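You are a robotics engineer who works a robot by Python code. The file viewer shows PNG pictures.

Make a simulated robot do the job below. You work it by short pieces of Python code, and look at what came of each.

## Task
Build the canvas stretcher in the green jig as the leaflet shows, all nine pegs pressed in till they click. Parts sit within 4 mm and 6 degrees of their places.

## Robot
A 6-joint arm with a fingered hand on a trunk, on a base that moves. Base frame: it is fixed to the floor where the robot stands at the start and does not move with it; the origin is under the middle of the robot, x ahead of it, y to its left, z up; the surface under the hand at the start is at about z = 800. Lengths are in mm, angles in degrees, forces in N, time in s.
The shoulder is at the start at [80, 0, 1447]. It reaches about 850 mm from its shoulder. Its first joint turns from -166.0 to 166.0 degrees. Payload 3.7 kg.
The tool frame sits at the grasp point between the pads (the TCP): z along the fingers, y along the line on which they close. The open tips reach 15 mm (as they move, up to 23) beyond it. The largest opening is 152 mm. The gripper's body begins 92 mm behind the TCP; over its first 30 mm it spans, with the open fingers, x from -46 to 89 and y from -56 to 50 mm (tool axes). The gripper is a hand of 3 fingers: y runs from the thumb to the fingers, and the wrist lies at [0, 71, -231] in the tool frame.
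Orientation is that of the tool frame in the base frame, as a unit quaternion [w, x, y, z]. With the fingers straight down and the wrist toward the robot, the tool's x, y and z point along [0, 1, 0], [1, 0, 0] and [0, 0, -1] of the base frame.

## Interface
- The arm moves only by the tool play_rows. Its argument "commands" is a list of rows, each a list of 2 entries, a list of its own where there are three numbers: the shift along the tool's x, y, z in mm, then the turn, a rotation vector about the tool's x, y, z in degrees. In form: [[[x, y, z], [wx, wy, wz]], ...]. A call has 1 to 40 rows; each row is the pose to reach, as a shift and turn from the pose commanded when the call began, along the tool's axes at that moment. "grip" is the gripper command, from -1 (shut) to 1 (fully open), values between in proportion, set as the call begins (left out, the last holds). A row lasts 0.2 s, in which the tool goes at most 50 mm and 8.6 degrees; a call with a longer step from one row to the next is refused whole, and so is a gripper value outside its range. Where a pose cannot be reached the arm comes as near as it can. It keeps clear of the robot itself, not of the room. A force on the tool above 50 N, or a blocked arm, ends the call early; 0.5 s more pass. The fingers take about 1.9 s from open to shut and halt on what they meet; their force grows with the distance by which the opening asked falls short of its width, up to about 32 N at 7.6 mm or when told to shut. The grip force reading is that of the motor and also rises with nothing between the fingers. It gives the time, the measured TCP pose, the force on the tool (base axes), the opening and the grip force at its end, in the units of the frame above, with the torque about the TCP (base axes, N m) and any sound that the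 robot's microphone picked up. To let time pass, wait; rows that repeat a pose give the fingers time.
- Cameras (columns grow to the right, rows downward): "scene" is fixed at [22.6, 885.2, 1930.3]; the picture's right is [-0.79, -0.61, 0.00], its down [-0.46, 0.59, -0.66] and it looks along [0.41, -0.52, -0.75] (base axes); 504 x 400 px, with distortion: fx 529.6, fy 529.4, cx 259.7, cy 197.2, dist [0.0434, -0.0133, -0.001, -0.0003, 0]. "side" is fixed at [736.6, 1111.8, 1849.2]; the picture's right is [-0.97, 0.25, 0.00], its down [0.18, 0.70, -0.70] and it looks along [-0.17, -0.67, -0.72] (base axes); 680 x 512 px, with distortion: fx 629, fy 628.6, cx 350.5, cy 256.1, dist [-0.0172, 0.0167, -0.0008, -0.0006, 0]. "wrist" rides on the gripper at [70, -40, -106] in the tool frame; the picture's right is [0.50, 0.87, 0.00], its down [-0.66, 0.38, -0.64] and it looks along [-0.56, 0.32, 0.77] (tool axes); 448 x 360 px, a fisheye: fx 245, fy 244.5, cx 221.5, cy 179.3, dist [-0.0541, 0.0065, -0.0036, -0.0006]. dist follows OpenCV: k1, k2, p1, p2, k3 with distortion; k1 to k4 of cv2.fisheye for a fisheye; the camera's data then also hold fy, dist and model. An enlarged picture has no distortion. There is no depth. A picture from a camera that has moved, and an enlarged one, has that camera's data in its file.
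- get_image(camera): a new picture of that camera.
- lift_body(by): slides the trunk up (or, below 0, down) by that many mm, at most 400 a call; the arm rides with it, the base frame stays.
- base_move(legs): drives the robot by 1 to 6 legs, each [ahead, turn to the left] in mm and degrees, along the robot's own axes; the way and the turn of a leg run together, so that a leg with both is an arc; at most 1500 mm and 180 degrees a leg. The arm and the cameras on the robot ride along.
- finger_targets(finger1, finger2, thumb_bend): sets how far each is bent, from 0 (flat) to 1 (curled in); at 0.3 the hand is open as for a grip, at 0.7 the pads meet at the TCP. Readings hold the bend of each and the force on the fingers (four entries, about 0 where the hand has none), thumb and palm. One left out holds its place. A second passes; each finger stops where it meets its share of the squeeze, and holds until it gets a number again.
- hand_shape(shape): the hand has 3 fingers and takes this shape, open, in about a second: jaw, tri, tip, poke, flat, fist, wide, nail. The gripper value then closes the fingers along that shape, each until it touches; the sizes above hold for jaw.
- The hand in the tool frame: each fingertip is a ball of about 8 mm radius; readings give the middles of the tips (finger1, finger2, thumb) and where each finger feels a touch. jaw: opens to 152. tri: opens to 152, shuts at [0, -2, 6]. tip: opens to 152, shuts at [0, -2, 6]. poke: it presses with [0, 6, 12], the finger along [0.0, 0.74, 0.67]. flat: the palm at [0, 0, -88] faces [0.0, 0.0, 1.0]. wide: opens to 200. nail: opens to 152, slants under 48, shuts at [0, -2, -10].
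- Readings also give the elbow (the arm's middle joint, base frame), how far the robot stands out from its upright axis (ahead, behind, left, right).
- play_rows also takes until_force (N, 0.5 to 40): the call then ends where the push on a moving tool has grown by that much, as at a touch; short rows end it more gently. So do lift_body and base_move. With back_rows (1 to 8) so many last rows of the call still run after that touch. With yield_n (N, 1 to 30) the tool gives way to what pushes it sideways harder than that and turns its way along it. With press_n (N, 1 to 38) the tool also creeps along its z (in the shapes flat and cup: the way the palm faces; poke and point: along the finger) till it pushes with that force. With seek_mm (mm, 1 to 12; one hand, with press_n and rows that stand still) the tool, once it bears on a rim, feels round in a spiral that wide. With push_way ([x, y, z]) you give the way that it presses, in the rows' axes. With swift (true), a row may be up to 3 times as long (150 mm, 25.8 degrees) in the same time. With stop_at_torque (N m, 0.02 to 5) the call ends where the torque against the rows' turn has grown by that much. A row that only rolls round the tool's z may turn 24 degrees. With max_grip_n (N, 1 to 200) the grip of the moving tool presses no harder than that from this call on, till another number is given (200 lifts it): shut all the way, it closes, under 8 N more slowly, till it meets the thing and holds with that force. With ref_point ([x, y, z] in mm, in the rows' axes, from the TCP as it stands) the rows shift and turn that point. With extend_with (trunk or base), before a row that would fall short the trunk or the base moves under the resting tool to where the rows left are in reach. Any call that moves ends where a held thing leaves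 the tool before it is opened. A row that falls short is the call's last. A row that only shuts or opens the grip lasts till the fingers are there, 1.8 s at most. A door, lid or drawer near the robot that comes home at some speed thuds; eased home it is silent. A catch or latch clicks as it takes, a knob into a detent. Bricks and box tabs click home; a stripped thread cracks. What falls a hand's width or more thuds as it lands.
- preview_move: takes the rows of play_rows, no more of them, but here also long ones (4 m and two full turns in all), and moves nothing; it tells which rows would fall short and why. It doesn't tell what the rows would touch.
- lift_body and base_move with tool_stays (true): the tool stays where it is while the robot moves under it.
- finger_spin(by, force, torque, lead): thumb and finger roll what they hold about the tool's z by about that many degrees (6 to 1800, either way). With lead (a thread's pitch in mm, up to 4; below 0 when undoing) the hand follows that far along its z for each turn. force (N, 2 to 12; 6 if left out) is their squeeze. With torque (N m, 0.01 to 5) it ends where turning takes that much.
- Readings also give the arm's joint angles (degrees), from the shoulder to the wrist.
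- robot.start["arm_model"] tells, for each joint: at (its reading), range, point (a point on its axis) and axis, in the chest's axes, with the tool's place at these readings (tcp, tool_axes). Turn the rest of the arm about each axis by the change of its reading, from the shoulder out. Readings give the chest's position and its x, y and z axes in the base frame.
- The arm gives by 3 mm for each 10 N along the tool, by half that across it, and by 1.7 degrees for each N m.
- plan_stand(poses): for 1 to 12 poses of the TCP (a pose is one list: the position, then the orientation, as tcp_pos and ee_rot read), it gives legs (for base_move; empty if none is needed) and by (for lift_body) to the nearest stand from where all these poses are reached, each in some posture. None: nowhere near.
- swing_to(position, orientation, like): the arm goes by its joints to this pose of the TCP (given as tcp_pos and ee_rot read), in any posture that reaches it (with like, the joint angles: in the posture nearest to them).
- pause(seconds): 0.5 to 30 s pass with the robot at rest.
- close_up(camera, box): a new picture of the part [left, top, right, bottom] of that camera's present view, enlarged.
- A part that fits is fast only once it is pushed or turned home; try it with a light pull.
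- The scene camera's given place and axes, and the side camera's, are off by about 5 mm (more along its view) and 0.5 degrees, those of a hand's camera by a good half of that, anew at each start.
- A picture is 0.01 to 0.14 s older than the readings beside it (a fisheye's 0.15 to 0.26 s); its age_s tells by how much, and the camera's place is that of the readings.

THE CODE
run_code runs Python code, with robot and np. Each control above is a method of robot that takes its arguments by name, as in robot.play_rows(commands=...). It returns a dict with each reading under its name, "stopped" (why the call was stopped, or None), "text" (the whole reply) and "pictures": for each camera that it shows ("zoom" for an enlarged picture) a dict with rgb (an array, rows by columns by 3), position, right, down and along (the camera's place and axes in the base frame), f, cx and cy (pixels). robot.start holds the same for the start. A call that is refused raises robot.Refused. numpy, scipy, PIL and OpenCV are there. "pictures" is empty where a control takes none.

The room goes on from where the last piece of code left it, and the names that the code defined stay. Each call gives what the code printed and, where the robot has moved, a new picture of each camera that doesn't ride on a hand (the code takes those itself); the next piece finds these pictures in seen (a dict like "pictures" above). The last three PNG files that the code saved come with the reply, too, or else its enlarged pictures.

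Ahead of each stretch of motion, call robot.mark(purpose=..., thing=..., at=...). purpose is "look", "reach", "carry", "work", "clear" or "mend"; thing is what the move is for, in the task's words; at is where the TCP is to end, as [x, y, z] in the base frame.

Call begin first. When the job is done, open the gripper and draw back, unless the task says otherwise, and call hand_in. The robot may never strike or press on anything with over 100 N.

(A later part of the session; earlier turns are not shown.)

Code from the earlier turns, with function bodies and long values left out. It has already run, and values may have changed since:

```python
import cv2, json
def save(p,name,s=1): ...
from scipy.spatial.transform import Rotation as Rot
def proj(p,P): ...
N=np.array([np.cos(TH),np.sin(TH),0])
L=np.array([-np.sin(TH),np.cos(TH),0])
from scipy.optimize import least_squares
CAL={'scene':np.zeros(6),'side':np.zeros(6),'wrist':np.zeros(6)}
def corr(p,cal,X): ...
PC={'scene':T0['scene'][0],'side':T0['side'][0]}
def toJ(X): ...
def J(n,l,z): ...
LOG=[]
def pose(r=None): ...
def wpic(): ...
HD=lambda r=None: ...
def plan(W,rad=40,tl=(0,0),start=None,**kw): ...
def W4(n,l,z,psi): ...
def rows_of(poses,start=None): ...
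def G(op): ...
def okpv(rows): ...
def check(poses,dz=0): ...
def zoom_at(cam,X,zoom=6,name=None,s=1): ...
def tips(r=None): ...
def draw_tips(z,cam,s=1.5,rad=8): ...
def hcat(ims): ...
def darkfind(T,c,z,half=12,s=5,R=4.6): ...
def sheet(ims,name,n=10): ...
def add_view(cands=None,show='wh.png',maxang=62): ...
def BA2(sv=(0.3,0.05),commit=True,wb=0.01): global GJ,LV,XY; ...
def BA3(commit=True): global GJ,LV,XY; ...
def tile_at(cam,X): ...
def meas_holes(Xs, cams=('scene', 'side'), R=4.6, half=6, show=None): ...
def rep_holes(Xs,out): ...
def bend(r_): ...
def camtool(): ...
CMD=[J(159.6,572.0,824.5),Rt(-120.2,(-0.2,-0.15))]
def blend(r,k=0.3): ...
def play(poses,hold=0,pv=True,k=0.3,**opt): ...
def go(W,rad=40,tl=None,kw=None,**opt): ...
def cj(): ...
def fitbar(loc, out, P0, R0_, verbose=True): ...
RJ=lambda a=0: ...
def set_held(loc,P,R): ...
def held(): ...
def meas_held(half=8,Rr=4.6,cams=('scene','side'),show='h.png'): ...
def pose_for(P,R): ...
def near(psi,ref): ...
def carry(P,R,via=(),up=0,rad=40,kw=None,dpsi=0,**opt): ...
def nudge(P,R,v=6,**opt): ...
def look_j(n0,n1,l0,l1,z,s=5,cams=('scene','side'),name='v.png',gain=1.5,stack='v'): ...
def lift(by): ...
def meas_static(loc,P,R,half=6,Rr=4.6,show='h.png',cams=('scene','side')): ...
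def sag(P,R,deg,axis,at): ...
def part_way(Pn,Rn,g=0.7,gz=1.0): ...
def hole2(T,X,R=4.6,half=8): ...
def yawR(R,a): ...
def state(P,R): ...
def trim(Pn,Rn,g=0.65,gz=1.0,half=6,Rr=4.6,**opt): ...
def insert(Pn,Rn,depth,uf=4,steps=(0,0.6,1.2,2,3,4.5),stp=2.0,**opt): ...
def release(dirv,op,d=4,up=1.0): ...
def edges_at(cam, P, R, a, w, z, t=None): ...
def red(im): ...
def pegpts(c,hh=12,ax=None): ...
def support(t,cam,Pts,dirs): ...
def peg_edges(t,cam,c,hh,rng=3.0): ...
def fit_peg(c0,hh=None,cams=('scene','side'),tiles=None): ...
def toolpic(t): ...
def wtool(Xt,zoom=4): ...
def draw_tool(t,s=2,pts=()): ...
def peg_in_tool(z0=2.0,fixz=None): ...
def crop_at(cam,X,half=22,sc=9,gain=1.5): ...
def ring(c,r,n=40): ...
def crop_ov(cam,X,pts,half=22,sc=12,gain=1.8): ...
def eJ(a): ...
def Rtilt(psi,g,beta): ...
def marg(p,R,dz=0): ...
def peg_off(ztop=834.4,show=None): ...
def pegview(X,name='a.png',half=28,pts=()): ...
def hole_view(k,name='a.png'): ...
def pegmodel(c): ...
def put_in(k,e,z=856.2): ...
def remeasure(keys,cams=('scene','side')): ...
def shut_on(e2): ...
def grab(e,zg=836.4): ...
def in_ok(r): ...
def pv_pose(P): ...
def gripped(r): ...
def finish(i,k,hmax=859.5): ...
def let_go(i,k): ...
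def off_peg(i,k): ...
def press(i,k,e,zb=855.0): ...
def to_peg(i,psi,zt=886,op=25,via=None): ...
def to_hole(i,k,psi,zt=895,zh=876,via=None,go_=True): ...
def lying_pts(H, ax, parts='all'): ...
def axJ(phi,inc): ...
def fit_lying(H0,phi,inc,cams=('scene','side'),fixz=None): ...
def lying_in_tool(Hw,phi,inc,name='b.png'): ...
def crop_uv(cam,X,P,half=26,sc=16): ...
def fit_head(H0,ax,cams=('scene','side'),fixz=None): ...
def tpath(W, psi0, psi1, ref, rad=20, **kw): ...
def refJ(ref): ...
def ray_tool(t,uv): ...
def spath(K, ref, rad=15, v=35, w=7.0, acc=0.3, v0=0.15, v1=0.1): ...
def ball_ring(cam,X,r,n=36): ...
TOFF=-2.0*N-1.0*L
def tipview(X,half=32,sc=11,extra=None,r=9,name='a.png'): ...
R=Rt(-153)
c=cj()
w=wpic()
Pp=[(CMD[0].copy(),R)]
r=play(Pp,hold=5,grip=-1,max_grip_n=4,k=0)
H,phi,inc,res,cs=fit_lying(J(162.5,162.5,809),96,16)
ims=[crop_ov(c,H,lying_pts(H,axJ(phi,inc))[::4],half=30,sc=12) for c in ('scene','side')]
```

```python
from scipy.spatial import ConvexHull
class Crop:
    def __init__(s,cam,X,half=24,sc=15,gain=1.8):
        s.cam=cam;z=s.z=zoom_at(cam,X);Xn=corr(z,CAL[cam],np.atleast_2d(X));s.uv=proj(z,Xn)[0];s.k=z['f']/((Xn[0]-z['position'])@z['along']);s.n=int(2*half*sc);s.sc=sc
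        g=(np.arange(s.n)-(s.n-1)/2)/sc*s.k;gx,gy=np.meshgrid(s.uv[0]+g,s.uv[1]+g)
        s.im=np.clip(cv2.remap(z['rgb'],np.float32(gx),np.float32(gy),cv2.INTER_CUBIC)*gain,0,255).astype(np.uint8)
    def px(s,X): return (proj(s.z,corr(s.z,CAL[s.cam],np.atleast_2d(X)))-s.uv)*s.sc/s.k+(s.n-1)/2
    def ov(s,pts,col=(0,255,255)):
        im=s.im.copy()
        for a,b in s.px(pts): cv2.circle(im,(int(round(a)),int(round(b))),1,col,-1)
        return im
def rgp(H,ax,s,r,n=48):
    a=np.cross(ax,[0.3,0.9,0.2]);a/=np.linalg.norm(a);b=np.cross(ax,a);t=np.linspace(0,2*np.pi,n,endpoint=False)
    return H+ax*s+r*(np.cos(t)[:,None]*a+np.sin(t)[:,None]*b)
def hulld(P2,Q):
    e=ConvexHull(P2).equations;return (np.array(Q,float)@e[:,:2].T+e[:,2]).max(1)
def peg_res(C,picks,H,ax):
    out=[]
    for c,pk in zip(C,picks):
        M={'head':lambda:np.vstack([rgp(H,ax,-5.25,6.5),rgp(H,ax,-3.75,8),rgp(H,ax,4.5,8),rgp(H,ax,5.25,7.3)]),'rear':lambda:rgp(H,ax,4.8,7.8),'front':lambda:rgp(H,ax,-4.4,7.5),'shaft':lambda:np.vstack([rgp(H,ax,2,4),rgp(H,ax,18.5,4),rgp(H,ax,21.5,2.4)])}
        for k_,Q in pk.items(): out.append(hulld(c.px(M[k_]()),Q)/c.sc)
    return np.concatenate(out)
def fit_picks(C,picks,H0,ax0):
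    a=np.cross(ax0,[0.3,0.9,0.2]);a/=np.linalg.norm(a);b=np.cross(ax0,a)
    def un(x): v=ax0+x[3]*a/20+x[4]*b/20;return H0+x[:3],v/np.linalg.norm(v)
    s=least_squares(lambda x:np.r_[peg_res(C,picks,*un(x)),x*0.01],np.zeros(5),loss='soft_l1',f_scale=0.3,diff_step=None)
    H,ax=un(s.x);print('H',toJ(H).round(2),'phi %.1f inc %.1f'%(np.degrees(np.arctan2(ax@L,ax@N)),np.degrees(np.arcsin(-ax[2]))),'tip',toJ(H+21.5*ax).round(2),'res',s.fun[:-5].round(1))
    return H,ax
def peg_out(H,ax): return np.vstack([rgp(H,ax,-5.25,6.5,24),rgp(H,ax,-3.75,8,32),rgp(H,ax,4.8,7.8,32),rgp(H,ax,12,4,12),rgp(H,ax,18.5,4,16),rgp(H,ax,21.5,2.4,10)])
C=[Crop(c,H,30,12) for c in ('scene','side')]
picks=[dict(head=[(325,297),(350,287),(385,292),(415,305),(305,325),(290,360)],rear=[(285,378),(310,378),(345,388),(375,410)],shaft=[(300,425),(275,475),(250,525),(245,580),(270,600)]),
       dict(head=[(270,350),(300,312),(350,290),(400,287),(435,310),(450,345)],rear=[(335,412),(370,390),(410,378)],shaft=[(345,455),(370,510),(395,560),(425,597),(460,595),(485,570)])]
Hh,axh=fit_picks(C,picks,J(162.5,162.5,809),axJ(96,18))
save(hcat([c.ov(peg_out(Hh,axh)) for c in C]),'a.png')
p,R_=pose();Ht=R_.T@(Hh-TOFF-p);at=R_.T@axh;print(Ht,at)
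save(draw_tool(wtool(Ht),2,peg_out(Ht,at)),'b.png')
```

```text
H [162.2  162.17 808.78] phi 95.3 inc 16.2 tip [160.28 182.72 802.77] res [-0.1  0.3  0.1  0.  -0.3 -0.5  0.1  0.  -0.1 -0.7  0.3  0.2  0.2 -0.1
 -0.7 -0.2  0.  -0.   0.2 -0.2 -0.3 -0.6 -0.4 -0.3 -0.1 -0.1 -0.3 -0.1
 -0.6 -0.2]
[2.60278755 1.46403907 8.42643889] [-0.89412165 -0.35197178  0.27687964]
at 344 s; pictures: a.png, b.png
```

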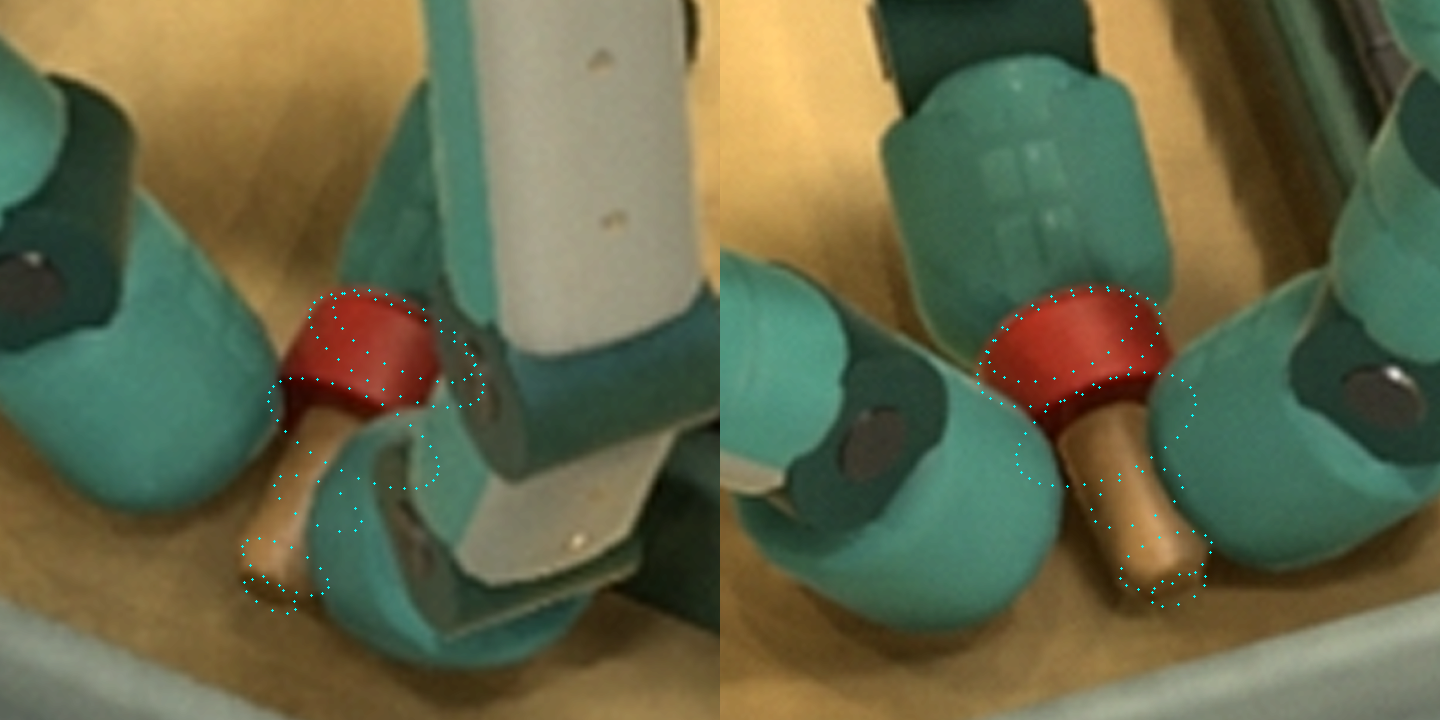

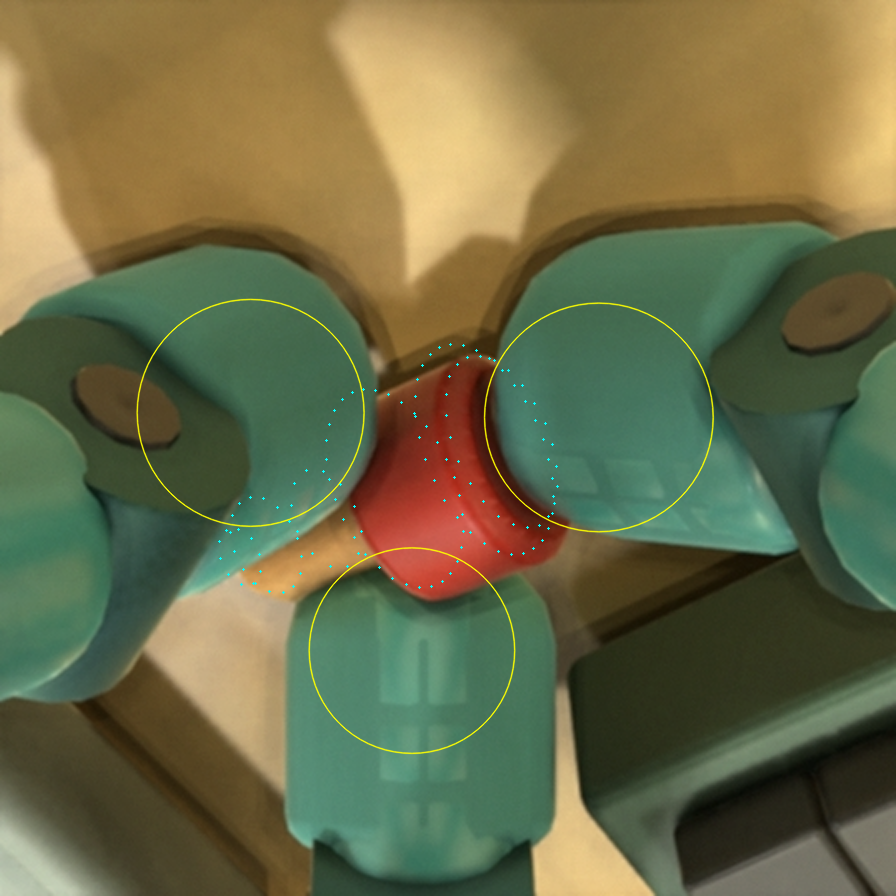

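```python
C2=[Crop(c,J(170,168,845),55,7) for c in ('scene','side')]
save(hcat([c.im for c in C2]),'a.png')
C3=[Crop(c,J(165,165,925),75,5) for c in ('scene','side')]
for c in C3: print(c.n)
look=[robot.close_up(camera='scene',box=[200,70,290,170])['pictures']['zoom']['rgb'],robot.close_up(camera='side',box=[150,120,270,260])['pictures']['zoom']['rgb']]
save(np.clip(hcat(look)*1.6,0,255),'b.png',1.5)
```

```text
750
750
at 344 s; pictures: a.png, b.png
```

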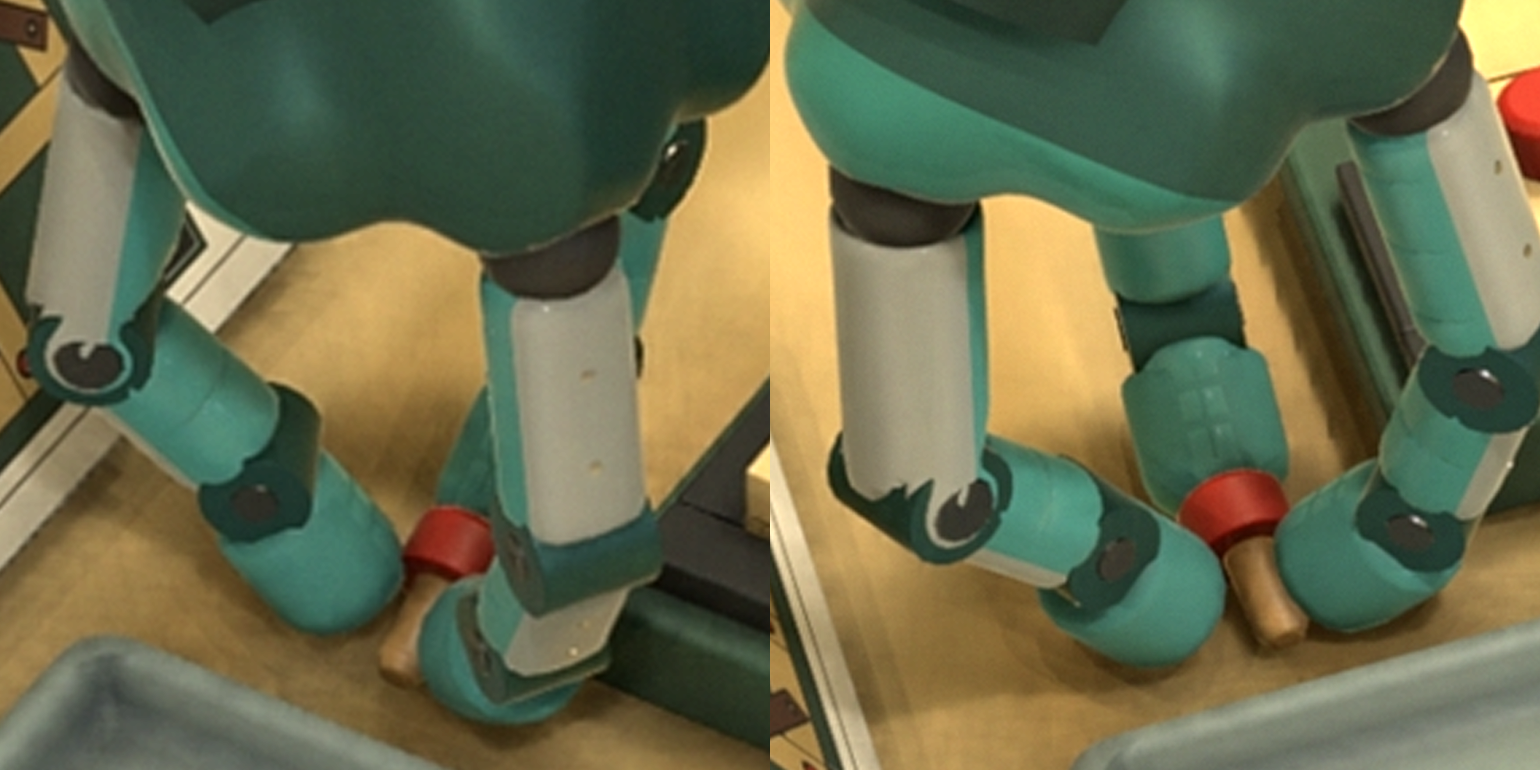

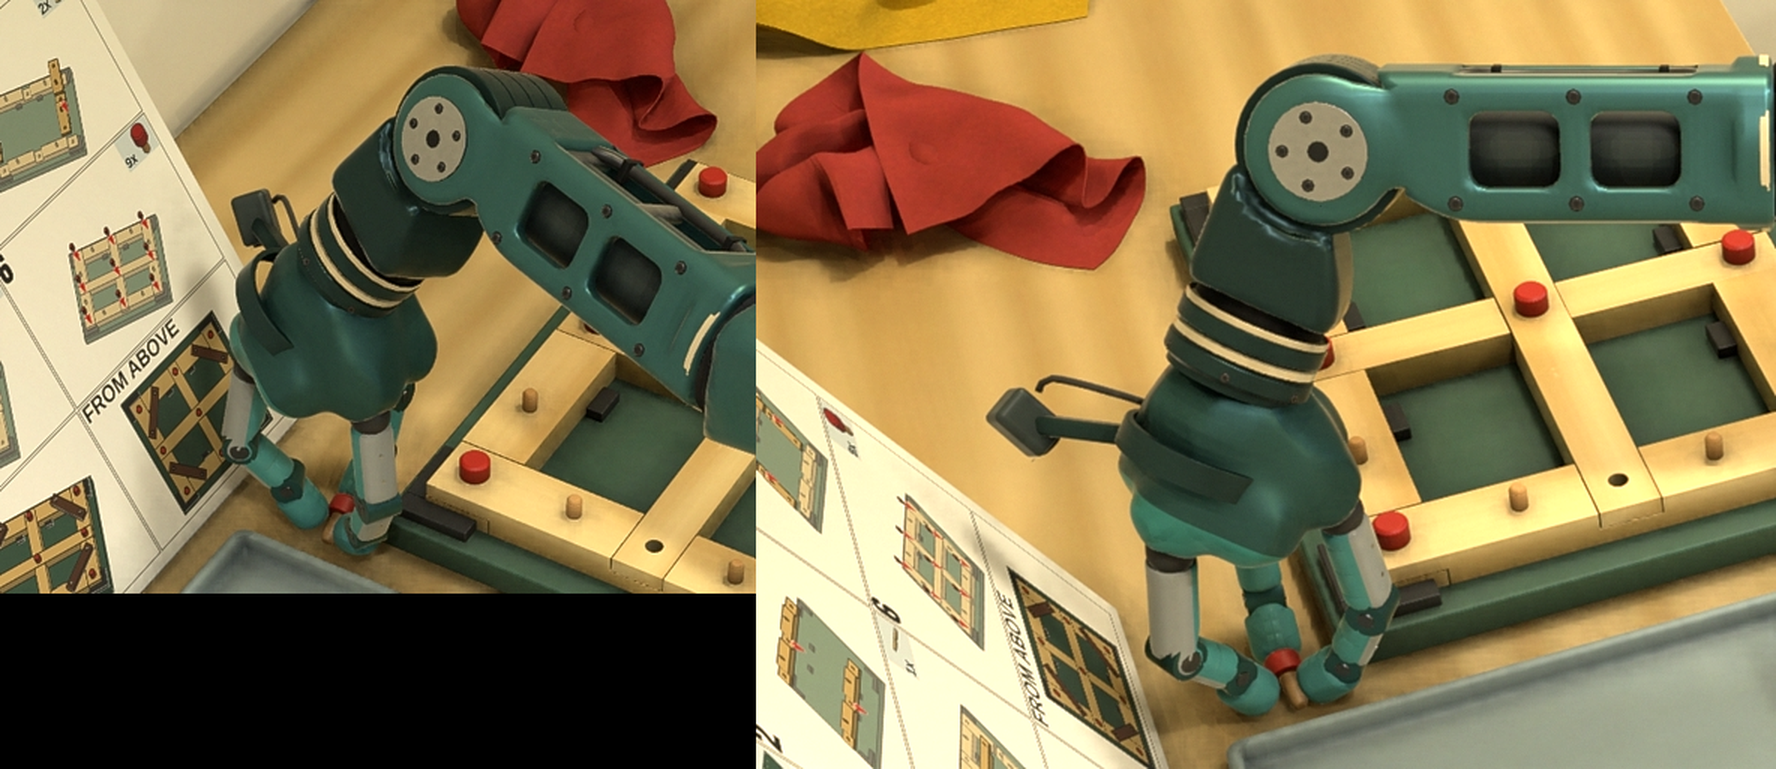

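```python
def tri2(Cs,uvs,X0):
    s=least_squares(lambda x:np.concatenate([c.px(x)[0]-np.array(u) for c,u in zip(Cs,uvs)]),X0);return s.x,s.fun
p,R_=pose();pt=p+TOFF
FD={'f1':np.array([np.sin(np.radians(60)),0.5,0]),'f2':np.array([-np.sin(np.radians(60)),0.5,0]),'th':np.array([0,-1.,0])}
for nm,f,uv in (('DIP','th',[(255,505),(348,558)]),('PIP','th',[(88,366),(192,510)]),('DIP','f2',[(483,658),(640,532)]),('PIP','f2',[(518,555),(707,387)])):
    X,e=tri2(C2,uv,J(170,168,830));t=R_.T@(X-pt);d=FD[f];print(nm,f,'r %.1f lat %.1f z %.1f'%(t@d,t@np.cross([0,0,1],d),t[2]),e.round(1))
def caps(r_tip=14.3):
    # capsule model of the three fingers (tool frame): list of (a,b,radius)
    out=[]
    for d in FD.values():
        P_=lambda r,z:d*r+np.array([0,0,z])
        out+= [(P_(18,6),P_(24.5,-1.5),10.5),(P_(28,-6),P_(46,-29),8.5),(P_(46,-29),P_(38,-80),10)]
    return out
def cap_pts(cp,step=4):
    return np.array([np.r_[a+(b-a)*f,r] for a,b,r in cp for f in np.linspace(0,1,max(2,int(np.linalg.norm(b-a)/step)+1))])
S=cap_pts(caps(),8)
save(hcat([c.ov(np.vstack([ball_ring(c.cam,pt+R_@s_[:3],s_[3],40) for s_ in S])) for c in C2]),'a.png')
```

```text
DIP th r 26.4 lat -8.9 z -12.7 [ 0.2 -1.3  0.6  1.1]
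PIP th r 49.1 lat -9.1 z -39.0 [ 0.4 -2.1  0.9  1.9]
DIP f2 r 30.9 lat 8.5 z -6.2 [ 0.6 -3.3  1.5  3. ]
PIP f2 r 45.7 lat 9.6 z -39.3 [-0.1  0.4 -0.2 -0.3]
at 344 s; pictures: a.png
```

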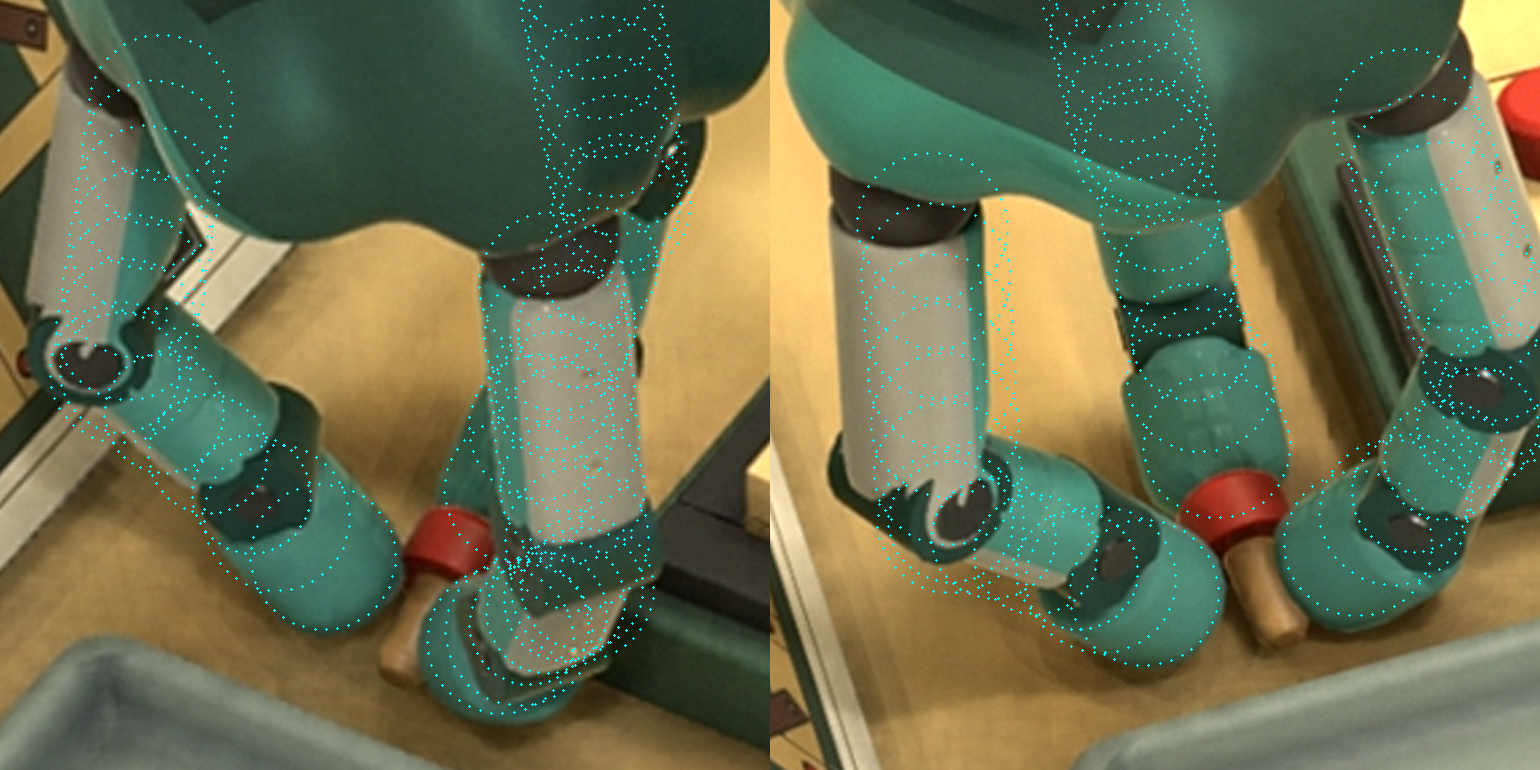

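```python
def caps():
    out=[]
    for k_,d in FD.items():
        P_=lambda r,z:d*r+np.array([0,0,z]);th=k_=='th'
        D_=P_(26.5,-12.5) if th else P_(29.5,-8.5);Q_=P_(49,-39) if th else P_(46,-38.5)
        out+= [(P_(17,5.5),D_*0.75+0.25*P_(17,5.5),10.3),(D_,Q_,9.3),(Q_,P_(45 if th else 39,-88),10.5)]
    return out
S=cap_pts(caps(),3)
palm=np.array([[r_*np.cos(t),r_*np.sin(t)+y0,z,22] for z,r_,y0 in ((-108,32,0),(-125,28,5)) for t in np.linspace(0,2*np.pi,16,endpoint=False)]+[[0,30+41*f,-160-71*f,38] for f in (0,0.5,1)])
SH_=np.vstack([S,palm,[[70,-40,-112,18]]])
save(hcat([c.ov(np.vstack([ball_ring(c.cam,pt+R_@s_[:3],s_[3],40) for s_ in np.vstack([cap_pts(caps(),9),palm[:16]])])) for c in C2]),'a.png')
BOX=[(84,120.3,-150,150.6,837.7),(-119.5,-83.5,-150,150.6,837.7),(-119,120,114.6,150.6,837.7),(-119,120,-149,-113,837.7),(-18,18,-149,150.6,837.7),(-119,120,-18,18,837.7),
     (-140,140,-166,166.5,819.7),(95,135,150,163,828),(-135,-95,150,163,828),(-150,200,205.5,216,817),(-150,200,205,800,806),(-66,-42,236,454,819.4),(-116,-92,258,432,819.4),(-170,400,-900,900,800)]
CYL=[(n_,l_,8,848.4) for n_ in (102.3,0,-101.3) for l_ in (132,0,-131) if (n_,l_)!=(0,132)]+[(n_,l_,4,850) for n_ in (45,-45) for l_ in (132.6,-131)]+[(n_,l_,4,850) for n_ in (102.3,-101.5) for l_ in (75,-75)]
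def clear(pJ,RJ_,S_=None,boxes=None,cyl=None):
    S_=SH_ if S_ is None else S_;X=pJ+S_[:,:3]@RJ_.T;D=[]
    for n0,n1,l0,l1,zt in (boxes or BOX):
        q=np.c_[np.maximum(n0-X[:,0],X[:,0]-n1),np.maximum(l0-X[:,1],X[:,1]-l1),X[:,2]-zt];D.append(np.linalg.norm(np.maximum(q,0),axis=1)+np.minimum(q.max(1),0)-S_[:,3])
    for n_,l_,r_,zt in (CYL if cyl is None else cyl):
        q=np.c_[np.hypot(X[:,0]-n_,X[:,1]-l_)-r_,X[:,2]-zt];D.append(np.linalg.norm(np.maximum(q,0),axis=1)+np.minimum(q.max(1),0)-S_[:,3])
    D=np.array(D);i,j=np.unravel_index(D.argmin(),D.shape);return D.min(),i,j
MJ=np.array([N,L,[0,0,1.]])
def Rpeg(at,a,t,roll=0):
    # hand orientation with the peg's axis t deg short of vertical (head away from the wrist), wrist toward azimuth a
    u=np.array([0,0,1.]);b=-u-(-u@at)*at;b/=np.linalg.norm(b);Mt=np.c_[at,b,np.cross(at,b)]
    e=eJ(a);aw=-u*np.cos(np.radians(t))+e*np.sin(np.radians(t));bw=e*np.cos(np.radians(t))+u*np.sin(np.radians(t))
    Rw=np.c_[aw,bw,np.cross(aw,bw)]@Mt.T
    return Rot.from_rotvec(np.radians(roll)*e).as_matrix()@Rw
Ht=np.array([2.6,1.5,8.0]);tipT=Ht+21.5*at;print(tipT)
def depth(hole,a,t,roll=0):
    Rw=MJ@Rpeg(at,a,t,roll);lo,hi=-25,15
    for _ in range(12):
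        m=(lo+hi)/2
        if clear(np.array(hole)-[0,0,m]-Rw@tipT,Rw)[0]>0: lo=m
        else: hi=m
    return round(lo,1),clear(np.array(hole)-[0,0,lo]-Rw@tipT,Rw)[1:]
for a in (90,105,120,135,150,165,180,195):
    print(a,[ (depth((0.3,132.8,837.7),a,t)) for t in (0,8,16,24)],[check([(J(2,133,856),Rpeg(at,a,10))],dz)[0] for dz in (-100,-50,0,50,105)])
```

```text
[-16.62361556  -6.06739328  13.95291222]
90 [(-3.8, (np.int64(2), np.int64(38))), (-1.4, (np.int64(2), np.int64(38))), (0.2, (np.int64(2), np.int64(34))), (0.6, (np.int64(2), np.int64(34)))] [25.0, 16.4, 7.1, -3.9, 4.0]
105 [(-3.9, (np.int64(2), np.int64(40))), (-1.4, (np.int64(2), np.int64(38))), (0.2, (np.int64(2), np.int64(34))), (0.6, (np.int64(2), np.int64(34)))] [22.4, 30.4, 20.9, 8.6, -5.0]
120 [(-4.5, (np.int64(2), np.int64(45))), (-1.4, (np.int64(2), np.int64(38))), (0.2, (np.int64(2), np.int64(34))), (0.6, (np.int64(2), np.int64(34)))] [17.2, 27.9, 21.2, 11.8, 3.3]
135 [(-16.6, (np.int64(24), np.int64(44))), (-12.0, (np.int64(24), np.int64(43))), (-7.7, (np.int64(24), np.int64(42))), (-3.3, (np.int64(24), np.int64(42)))] [15.2, 26.1, 25.3, 17.7, 12.0]
150 [(-16.4, (np.int64(24), np.int64(45))), (-11.3, (np.int64(24), np.int64(44))), (-6.0, (np.int64(24), np.int64(44))), (-0.4, (np.int64(24), np.int64(44)))] [16.6, 27.3, 39.1, 44.1, 42.7]
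165 [(-6.2, (np.int64(2), np.int64(51))), (-1.4, (np.int64(2), np.int64(38))), (0.2, (np.int64(2), np.int64(34))), (0.6, (np.int64(2), np.int64(34)))] [17.4, 23.4, 29.2, 35.0, 39.2]
180 [(-9.4, (np.int64(19), np.int64(112))), (-1.4, (np.int64(4), np.int64(38))), (0.2, (np.int64(2), np.int64(34))), (0.6, (np.int64(2), np.int64(34)))] [0.2, 5.9, 11.9, 18.5, 26.7]
195 [(-5.7, (np.int64(28), np.int64(111))), (-1.4, (np.int64(4), np.int64(38))), (0.2, (np.int64(2), np.int64(34))), (0.6, (np.int64(2), np.int64(34)))] [-12.5, -6.9, -0.3, 7.4, 16.7]
at 344 s; pictures: a.png
```

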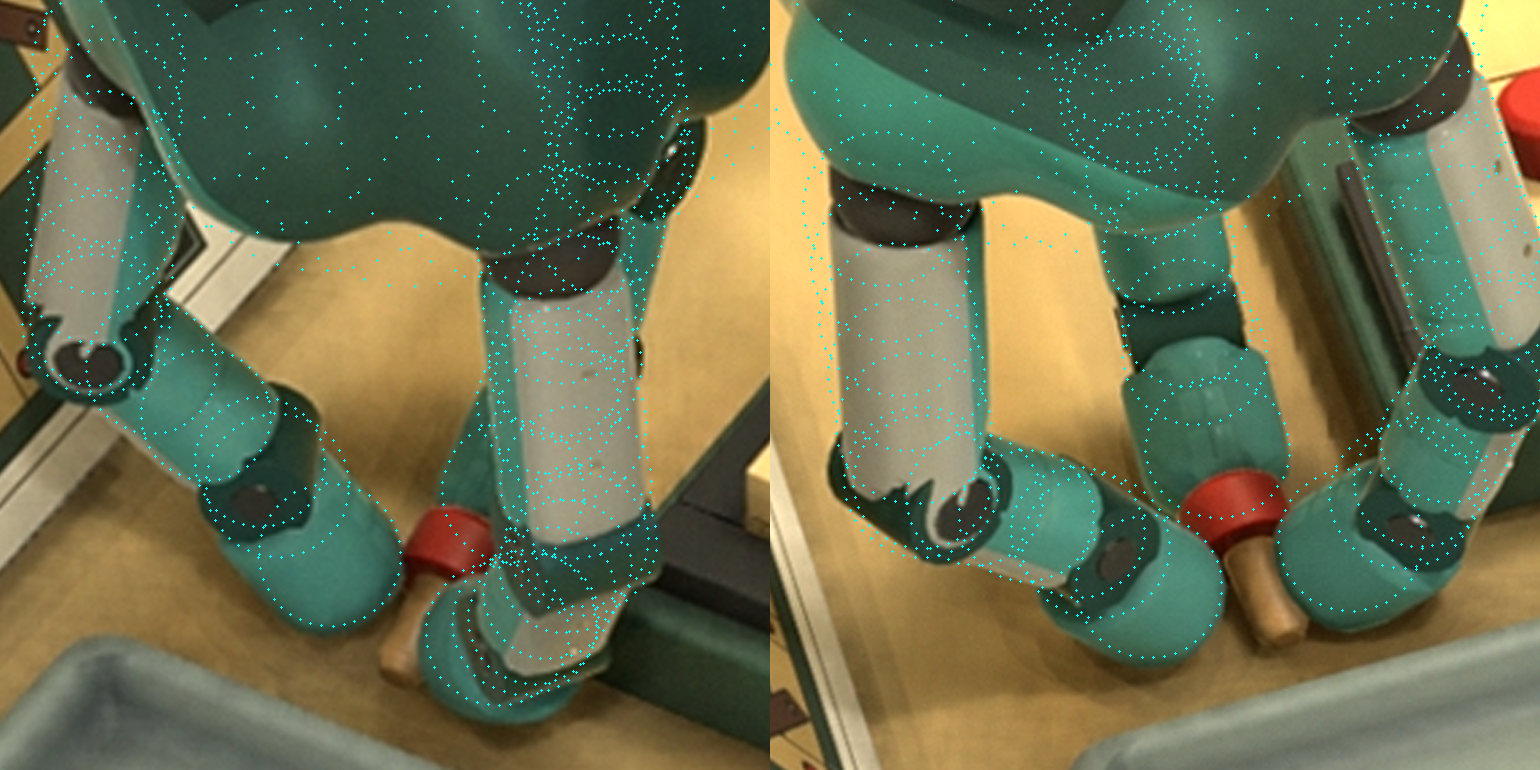

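```python
ML=(0.3,132.8,837.7)
for cam in ('scene','side'):
    d=toJ(PC[cam]['position'])-ML;print(cam,np.degrees(np.arctan2(d[1],d[0])).round(),np.degrees(np.arctan2(d[2],np.hypot(d[0],d[1]))).round())
def vis(hole,a,t,roll,dep=0):
    Rw=MJ@Rpeg(at,a,t,roll);pJ=np.array(hole)-[0,0,dep]-Rw@tipT;X=pJ+SH_[:,:3]@Rw.T;out=[]
    for cam in ('scene','side'):
        d=toJ(PC[cam]['position'])-hole;d/=np.linalg.norm(d);v=X-hole;s=np.maximum(v@d,0);out.append(round((np.linalg.norm(v-s[:,None]*d,axis=1)-SH_[:,3]).min(),1))
    return out
for a in (90,120,165,172,180):
    for t in (8,14,20):
        print(a,t,[(ro,depth(ML,a,t,ro)[0]) for ro in (-8,-4,0,4,8)],vis(np.array(ML),a,t,0))
RK=(-54.1,435,819.4)
for a in (30,60,90,120,150,180): print('rack',a,[(ro,depth(RK,a,14,ro)[0]) for ro in (-6,0,6)],vis(np.array(RK),a,14,0),[check([(J(-54,435,838),Rpeg(at,a,14))],dz)[0] for dz in (-100,-50,0,50,105)])
save(np.vstack([hcat([crop_at(c,J(*h),16,12,1.6) for c in ('scene','side')]) for h in (ML,RK)]),'a.png')
for r_ in LOG:
    if r_['shape']=='fingers' and r_['time']>140: print(r_['time'],toJ(pose(r_)[0]).round(0),r_['bend'],r_['finger forces'],r_['opening'],np.array(r_['fingertips']).round(0).tolist())
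```

```text
scene 115.0 44.0
side 77.0 41.0
90 8 [(-8, -4.3), (-4, -2.9), (0, -1.4), (4, -0.0), (8, 1.2)] [np.float64(-1.9), np.float64(-19.9)]
90 14 [(-8, -2.6), (-4, -1.1), (0, 0.1), (4, 0.9), (8, 1.5)] [np.float64(-9.7), np.float64(-17.5)]
90 20 [(-8, -1.5), (-4, -0.5), (0, 0.4), (4, 1.3), (8, 1.5)] [np.float64(-25.4), np.float64(-16.8)]
120 8 [(-8, -4.3), (-4, -2.9), (0, -1.4), (4, -0.0), (8, 1.2)] [np.float64(-18.0), np.float64(-3.0)]
120 14 [(-8, -5.8), (-4, -1.1), (0, 0.1), (4, 0.9), (8, 1.5)] [np.float64(-15.2), np.float64(-3.0)]
120 20 [(-8, -5.4), (-4, -1.6), (0, 0.4), (4, 1.3), (8, 1.5)] [np.float64(-7.4), np.float64(-2.2)]
165 8 [(-8, -4.3), (-4, -2.9), (0, -1.4), (4, -0.0), (8, 1.2)] [np.float64(-3.9), np.float64(-7.7)]
165 14 [(-8, -2.6), (-4, -1.1), (0, 0.1), (4, 0.9), (8, 1.5)] [np.float64(-4.0), np.float64(-9.2)]
165 20 [(-8, -1.5), (-4, -0.5), (0, 0.4), (4, 1.3), (8, 1.5)] [np.float64(-4.1), np.float64(-9.9)]
172 8 [(-8, -4.3), (-4, -2.9), (0, -1.4), (4, -0.0), (8, 1.2)] [np.float64(-5.6), np.float64(-5.7)]
172 14 [(-8, -2.6), (-4, -1.1), (0, 0.1), (4, 0.9), (8, 1.5)] [np.float64(-5.7), np.float64(-7.2)]
172 20 [(-8, -1.5), (-4, -0.5), (0, 0.4), (4, 1.3), (8, 1.5)] [np.float64(-6.0), np.float64(-8.7)]
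180 8 [(-8, -4.3), (-4, -2.9), (0, -1.4), (4, -0.0), (8, 1.2)] [np.float64(-7.0), np.float64(-3.5)]
180 14 [(-8, -2.6), (-4, -1.1), (0, 0.1), (4, 0.9), (8, 1.5)] [np.float64(-7.1), np.float64(-5.0)]
180 20 [(-8, -1.5), (-4, -0.5), (0, 0.4), (4, 1.3), (8, 1.5)] [np.float64(-7.4), np.float64(-6.4)]
rack 30 [(-6, -1.5), (0, 0.1), (6, 1.4)] [np.float64(-4.7), np.float64(-2.5)] [-13.7, -1.0, -99, -99, -99]
rack 60 [(-6, -1.6), (0, 0.1), (6, 1.4)] [np.float64(-5.0), np.float64(-18.9)] [-4.9, 3.2, 2.1, -99, -99]
rack 90 [(-6, -1.1), (0, 0.1), (6, 1.4)] [np.float64(-0.9), np.float64(-11.8)] [-4.4, 4.8, 14.7, 6.9, -99]
rack 120 [(-6, -1.1), (0, 0.1), (6, 1.4)] [np.float64(-19.0), np.float64(-2.8)] [4.4, -4.3, -2.7, 7.4, 10.6]
rack 150 [(-6, -1.3), (0, 0.1), (6, 1.4)] [np.float64(0.4), np.float64(-7.2)] [20.8, 12.5, 3.5, -6.9, 6.0]
rack 180 [(-6, -1.7), (0, 0.1), (6, 1.4)] [np.float64(-3.1), np.float64(-2.7)] [14.6, 25.7, 18.8, 9.3, -0.1]
141.1 [  8. -62. 866.] [0.56, 0.52, 0.56] [0.0, 0.1, 0.0, 0.0, 0.1, 0.1] 43.5 [[30.0, 17.0, 6.0], [-37.0, 21.0, 6.0], [-0.0, -33.0, 6.0]]
147.1 [-52. 257. 839.] [0.64, 0.66, 0.69] [21.3, 8.7, 0.0, 0.1, 21.2, 0.0] 7.0 [[14.0, 8.0, 10.0], [-11.0, 6.0, 9.0], [0.0, -7.0, 6.0]]
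148.3 [-54. 255. 837.] [0.68, 0.69, 0.67] [7.4, 4.6, 0.0, 0.0, 12.1, 0.0] 10.6 [[10.0, 6.0, 6.0], [-9.0, 4.0, 5.0], [0.0, -17.0, 8.0]]
149.7 [-53. 257. 853.] [0.71, 0.71, 0.66] [0.0, 0.0, 0.0, 0.0, 0.1, 0.0] 5.7 [[6.0, 4.0, 2.0], [-7.0, 5.0, 2.0], [-0.0, -15.0, 6.0]]
305.0 [ 50. 275. 821.] [0.64, 0.64, 0.61] [0.0, 0.1, 0.0, 0.0, 0.1, 0.1] 23.8 [[17.0, 10.0, 7.0], [-18.0, 10.0, 6.0], [-0.0, -24.0, 7.0]]
306.6 [ 49. 275. 822.] [0.65, 0.65, 0.61] [3.2, 2.4, 0.1, 0.0, 0.0, 0.1] 21.5 [[15.0, 8.0, 7.0], [-15.0, 9.0, 7.0], [-0.0, -24.0, 7.0]]
307.8 [ 50. 274. 829.] [0.65, 0.65, 0.61] [0.9, 0.8, 0.0, 0.0, 0.0, 0.1] 21.8 [[15.0, 9.0, 7.0], [-15.0, 9.0, 7.0], [-0.0, -24.0, 7.0]]
308.6 [ 50. 274. 829.] [0.65, 0.65, 0.61] [2.3, 2.2, 0.1, 0.0, 0.0, 0.0] 21.1 [[14.0, 7.0, 7.0], [-15.0, 9.0, 8.0], [-0.0, -24.0, 7.0]]
311.9 [  5. 133. 876.] [0.65, 0.65, 0.61] [2.2, 2.2, 0.0, 0.0, 0.0, 0.0] 21.1 [[14.0, 7.0, 7.0], [-16.0, 10.0, 7.0], [-0.0, -24.0, 7.0]]
313.0 [  4. 134. 870.] [0.68, 0.67, 0.61] [0.0, 0.1, 0.1, 0.0, 0.0, 0.0] 18.5 [[12.0, 6.0, 6.0], [-12.0, 7.0, 6.0], [-0.0, -24.0, 7.0]]
316.4 [ -9. 187. 853.] [0.68, 0.67, 0.61] [0.1, 0.1, 0.1, 0.1, 0.1, 0.1] 18.5 [[12.0, 6.0, 6.0], [-12.0, 7.0, 6.0], [-0.0, -24.0, 7.0]]
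317.3 [ -9. 187. 853.] [0.68, 0.57, 0.67] [0.1, 0.1, 0.0, 0.0, 0.0, 0.0] 6.8 [[12.0, 6.0, 6.0], [-28.0, 17.0, 7.0], [-0.0, -12.0, 5.0]]
319.1 [ -9. 186. 835.] [0.68, 0.57, 0.67] [0.0, 0.0, 0.0, 0.1, 0.0, 0.0] 6.8 [[12.0, 6.0, 6.0], [-28.0, 17.0, 7.0], [-0.0, -12.0, 5.0]]
322.3 [ 61. 187. 838.] [0.68, 0.57, 0.67] [0.0, 0.1, 0.1, 0.0, 0.1, 0.0] 6.9 [[12.0, 6.0, 6.0], [-29.0, 18.0, 6.0], [-0.0, -12.0, 5.0]]
327.8 [183. 180. 835.] [0.68, 0.57, 0.67] [0.1, 0.0, 0.0, 0.0, 0.0, 0.1] 6.9 [[12.0, 6.0, 6.0], [-28.0, 16.0, 7.0], [-0.0, -12.0, 5.0]]
at 344 s; pictures: a.png
```

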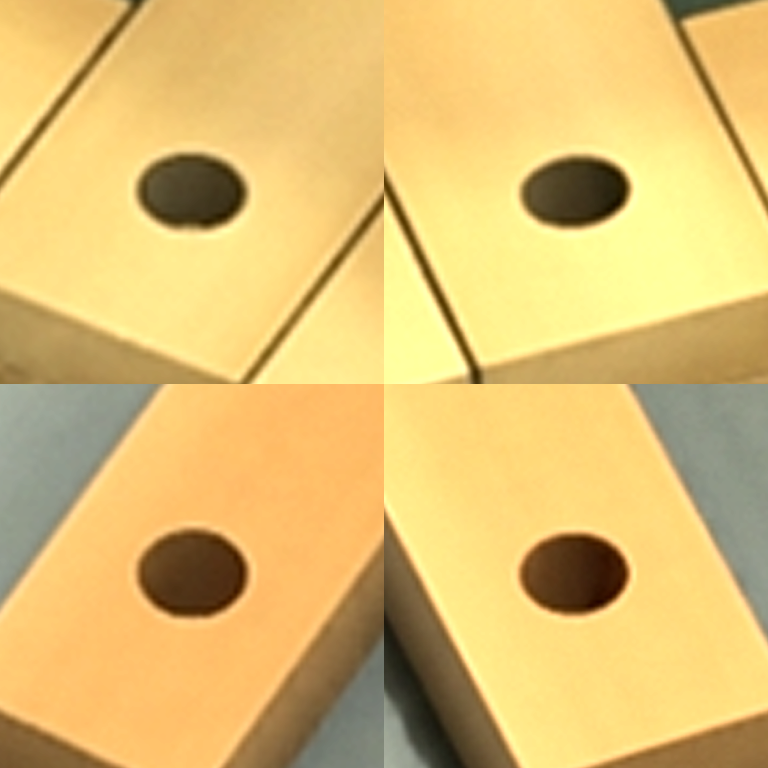

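```python
import time
def poly_sdf(P,poly):
    # convex polygon in (s,r), P (...,2) -> dist, normal
    A=np.array(poly,float);B=np.roll(A,-1,0);E=B-A;n=np.c_[E[:,1],-E[:,0]];n/=np.linalg.norm(n,axis=1)[:,None]
    d=P[...,None,:]-A;h=(d*n).sum(-1);tt=np.clip((d*E).sum(-1)/(E*E).sum(-1),0,1);v=d-tt[...,None]*E;dd=np.sqrt((v*v).sum(-1))+1e-9
    i=dd.argmin(-1);j=h.argmax(-1);ins=h.max(-1)<0
    do=np.take_along_axis(dd,i[...,None],-1)[...,0];no=np.take_along_axis(v,i[...,None,None],-2)[...,0,:]/do[...,None]
    return np.where(ins,h.max(-1),do),np.where(ins[...,None],n[j],no)
HEADP=[(-5.25,-6.5),(-3.75,-8),(4.8,-8),(5.25,-7.5),(5.25,7.5),(4.8,8),(-3.75,8),(-5.25,6.5)]
def shaftp(rt): return [(0,-4),(18.5,-4),(21.5,-rt),(21.5,rt),(18.5,4),(0,4)]
def peg_sdf(X,poly):
    r=np.hypot(X[...,0],X[...,1])+1e-9;d,n=poly_sdf(np.stack([X[...,2],r],-1),poly)
    return d,np.stack([n[...,1]*X[...,0]/r,n[...,1]*X[...,1]/r,n[...,0]],-1)
def simpeg(Rh,ph,mu_f,mu_w,rtar,T=0.5,dt=1.25e-4,rt=2.4,Rb=10,kf=(0.7,0.7,1.5),F0=3.5,hand=None):
    # Rh,ph: hand poses (n,3,3),(n,3) with the hole at the origin; rtar(t): change of each finger's aim (mm, outward)
    n=len(ph);m=2e-6*1;sc=3.6;I=np.array([55,55,26.])*m;g=9810.
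    a1=np.cross(at,[0,0,1.]);a1/=np.linalg.norm(a1);Rp=np.c_[a1,np.cross(at,a1),at]
    Rm=Rh@Rp;x=ph+Rh@(Ht+sc*at);v=np.zeros((n,3));w=np.zeros((n,3));D=np.array(list(FD.values()));kf=np.array(kf)
    # initial finger radii by touching
    rs=np.linspace(25,10,600);r0=[]
    for d_ in D:
        X=(rs[:,None]*d_+[0,0,5.8]-Ht)@Rp;dd=np.minimum(peg_sdf(X,HEADP)[0],peg_sdf(X,shaftp(rt))[0]);r0.append(rs[np.argmax(dd<Rb-F0/6)])
    r0=np.array(r0);f=ph[:,None]+np.einsum('nij,kj->nki',Rh,r0[:,None]*D+[0,0,5.8]);vf=np.zeros_like(f)
    th=np.linspace(0,2*np.pi,12,endpoint=False);ring=lambda s,r:np.c_[r*np.cos(th),r*np.sin(th),np.full(12,s-sc)]
    PP=np.vstack([ring(21.5,rt),ring(18.5,4),ring(5,7.8),ring(-4,8)]);t2=np.linspace(0,2*np.pi,24,endpoint=False);RIM=np.c_[4.6*np.cos(t2),4.6*np.sin(t2),np.zeros(24)]
    nc=6+len(PP)+24;U=np.zeros((n,nc,3));K=np.r_[np.full(6,6.),np.full(nc-6,3.)];mu=np.c_[np.repeat(mu_f[:,None],6,1),np.repeat(mu_w[:,None],nc-6,1)];Rh0,ph0=Rh,ph
    for it in range(int(T/dt)):
        t=it*dt
        if hand: Rh,ph=hand(t,Rh0,ph0)
        tob=lambda X:np.einsum('nki,nij->nkj',X-x[:,None],Rm)+[0,0,sc];tow=lambda X:np.einsum('nij,nkj->nki',Rm,X)
        fb=tob(f);d1,n1=peg_sdf(fb,HEADP);d2,n2=peg_sdf(fb,shaftp(rt));nf=-tow(np.concatenate([n1,n2],1));df=np.c_[d1,d2];cf=np.concatenate([f,f],1)+nf*df[...,None]
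        Pw=x[:,None]+np.einsum('nij,kj->nki',Rm,PP);rr=np.hypot(Pw[...,0],Pw[...,1])+1e-9;pw=rr-4.6;pz=-Pw[...,2];side=pw<pz
        pen=np.minimum(pw,pz);nn=np.where(side[...,None],np.stack([-Pw[...,0]/rr,-Pw[...,1]/rr,0*rr],-1),np.array([0,0,1.]))
        Rw=np.broadcast_to(RIM,(n,24,3));d3,n3=peg_sdf(tob(Rw),shaftp(rt))
        Pc=np.concatenate([cf,Pw,Rw],1);Nn=np.concatenate([nf,nn,-tow(n3)],1);pe=np.c_[Rb-df,pen,-d3];r_=Pc-x[:,None]
        vr=v[:,None]+np.cross(w[:,None],r_);vr[:,:6]-=np.concatenate([vf,vf],1);vn=(vr*Nn).sum(-1);on=pe>0;cnt=np.maximum(on.sum(1),1)[:,None]
        cd=m/dt*0.12/np.sqrt(cnt);Fn=np.maximum(K*pe-cd*vn,0)*on;vt=vr-vn[...,None]*Nn
        U=(U+vt*dt);U-=(U*Nn).sum(-1)[...,None]*Nn;U*=on[...,None];Ft=-(K[:,None]*0.7*U+0.4*cd[...,None]*vt);mg=np.linalg.norm(Ft,axis=-1)+1e-12;s_=np.minimum(1,mu*Fn/mg);Ft*=s_[...,None]
        um=np.linalg.norm(U,axis=-1)*K*0.7+1e-12;U*=np.minimum(1,mu*Fn/um)[...,None]
        F=Fn[...,None]*Nn+Ft;v+=dt*(F.sum(1)/m-[0,0,g]);Tq=np.cross(r_,F).sum(1);w+=dt*np.einsum('nij,nj->ni',Rm,np.einsum('nij,ni->nj',Rm,Tq)/I)
        x+=dt*v;Rm=Rot.from_rotvec(w*dt).as_matrix()@Rm
        Dw=np.einsum('nij,kj->nki',Rh,D);tg=ph[:,None]+Dw*(r0-F0/kf+rtar(t))[...,None]+Rh[:,None,:,2]*5.8;e=tg-f;er=(e*Dw).sum(-1)
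        Ff=Dw*(er*kf)[...,None]+2.0*(e-Dw*er[...,None])-F[:,:3]-F[:,3:6];Ff[...,2]+=np.maximum(Rb-f[...,2],0)*6
        vf=(vf+dt*Ff/1e-5)/(1+dt*0.02/1e-5);f=f+dt*vf
    tip=x+Rm[:,:,2]*(21.5-sc);return tip,np.degrees(np.arccos(np.clip(-Rm[:,2,2],-1,1)))
def trials(cfg,nrep,seed=0,sig=0.8):
    rg=np.random.default_rng(seed);Rh=[];ph=[]
    for t,ro,dep,ex in cfg:
        for k_ in range(nrep):
            Rw=MJ@Rpeg(at,180,t,ro);e=rg.normal(0,sig,2);Rh.append(Rw);ph.append(np.array([ex+e[0],e[1],-dep])-Rw@tipT)
    n=len(ph);return np.array(Rh),np.array(ph),rg.uniform(0.9,1.5,n),rg.uniform(0.3,0.8,n)
def rep(cfg,nrep,tip,tl):
    for i,c_ in enumerate(cfg):
        s=slice(i*nrep,(i+1)*nrep);ok=(tip[s,2]<-2.5)&(tl[s]<50);print(c_,'in',ok.mean().round(2),'deep',((tip[s,2]<-6)&(tl[s]<15)).mean().round(2),'tilt',np.sort(tl[s]).round()[::max(1,nrep//6)])
cfg=[(8,6,0.5,0),(14,6,1.2,0),(14,6,0,0),(22,6,1.2,0)]
t0=time.time();A_=trials(cfg,8)
tip,tl=simpeg(*A_,rtar=lambda t:np.clip((t-0.03)*40,0,[13,13,13])*np.ones(3),T=0.5);print(time.time()-t0);rep(cfg,8,tip,tl)
```

```text
22.295671463012695
(8, 6, 0.5, 0) in 1.0 deep 0.38 tilt [ 0.  0.  0. 21. 22. 23. 27. 29.]
(14, 6, 1.2, 0) in 1.0 deep 0.0 tilt [24. 24. 24. 25. 26. 26. 26. 27.]
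(14, 6, 0, 0) in 1.0 deep 0.0 tilt [25. 25. 27. 27. 28. 28. 29. 31.]
(22, 6, 1.2, 0) in 0.88 deep 0.0 tilt [29. 30. 31. 33. 35. 36. 40. 89.]
at 344 s; pictures: none, as the robot has not moved
```

```python
cfg=[(0,8,-1.5,0),(4,8,0,0),(8,8,1.0,0),(8,8,-0.5,0),(14,6,1.2,0),(14,6,-0.5,0)]
A_=trials(cfg,8,1,sig=1.0)
t0=time.time()
tip,tl=simpeg(*A_,rtar=lambda t:np.clip((t-0.03)*40,0,13)*np.ones(3),T=0.45);print('release',time.time()-t0);rep(cfg,8,tip,tl)
def rt_push(t): return np.array([-np.clip((t-0.15)*15,0,3),np.clip((t-0.03)*30,0,9.5),np.clip((t-0.03)*30,0,6.8)])
tip,tl=simpeg(*A_,rtar=rt_push,T=0.5);print('push',time.time()-t0);rep(cfg,8,tip,tl);print(tip[:,2].round(0))
```

```text
release 25.049325466156006
(0, 8, -1.5, 0) in 0.62 deep 0.0 tilt [28. 29. 33. 34. 34. 83. 86. 89.]
(4, 8, 0, 0) in 0.88 deep 0.12 tilt [ 0. 17. 17. 19. 23. 27. 40. 74.]
(8, 8, 1.0, 0) in 1.0 deep 0.38 tilt [ 0.  0.  0. 19. 22. 23. 26. 28.]
(8, 8, -0.5, 0) in 0.25 deep 0.0 tilt [25. 26. 75. 75. 87. 89. 89. 89.]
(14, 6, 1.2, 0) in 1.0 deep 0.0 tilt [24. 25. 26. 27. 27. 27. 28. 28.]
(14, 6, -0.5, 0) in 0.75 deep 0.0 tilt [25. 26. 27. 28. 29. 30. 75. 95.]
push 48.30004811286926
(0, 8, -1.5, 0) in 0.88 deep 0.62 tilt [ 4. 11. 12. 12. 13. 13. 13. 13.]
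(4, 8, 0, 0) in 0.88 deep 0.75 tilt [ 7.  8.  8.  9. 10. 11. 13. 14.]
(8, 8, 1.0, 0) in 1.0 deep 0.88 tilt [ 2.  7.  8. 11. 12. 12. 14. 17.]
(8, 8, -0.5, 0) in 0.88 deep 0.88 tilt [ 5.  5.  5.  8. 12. 12. 13. 13.]
(14, 6, 1.2, 0) in 1.0 deep 0.75 tilt [ 5. 11. 11. 12. 13. 14. 15. 15.]
(14, 6, -0.5, 0) in 0.75 deep 0.75 tilt [ 8.  9. 13. 13. 13. 14. 16. 18.]
[ -6.  -1.  -6.  -6.  -6.  -6. -16.  -6. -10. -14. -10.  -6.  -0. -12.
  -8. -12.  -7.  -7. -16.  -9. -13. -12.  -9.  -9.  -7. -16. -12. -16.
  -9. -16.  -9.  -1.  -9.  -8.  -9.  -8.  -8.  -8. -16.  -9.  -7.  -1.
  -7. -11.  -8.  -7. -12.  -1.]
at 344 s; pictures: none, as the robot has not moved
```

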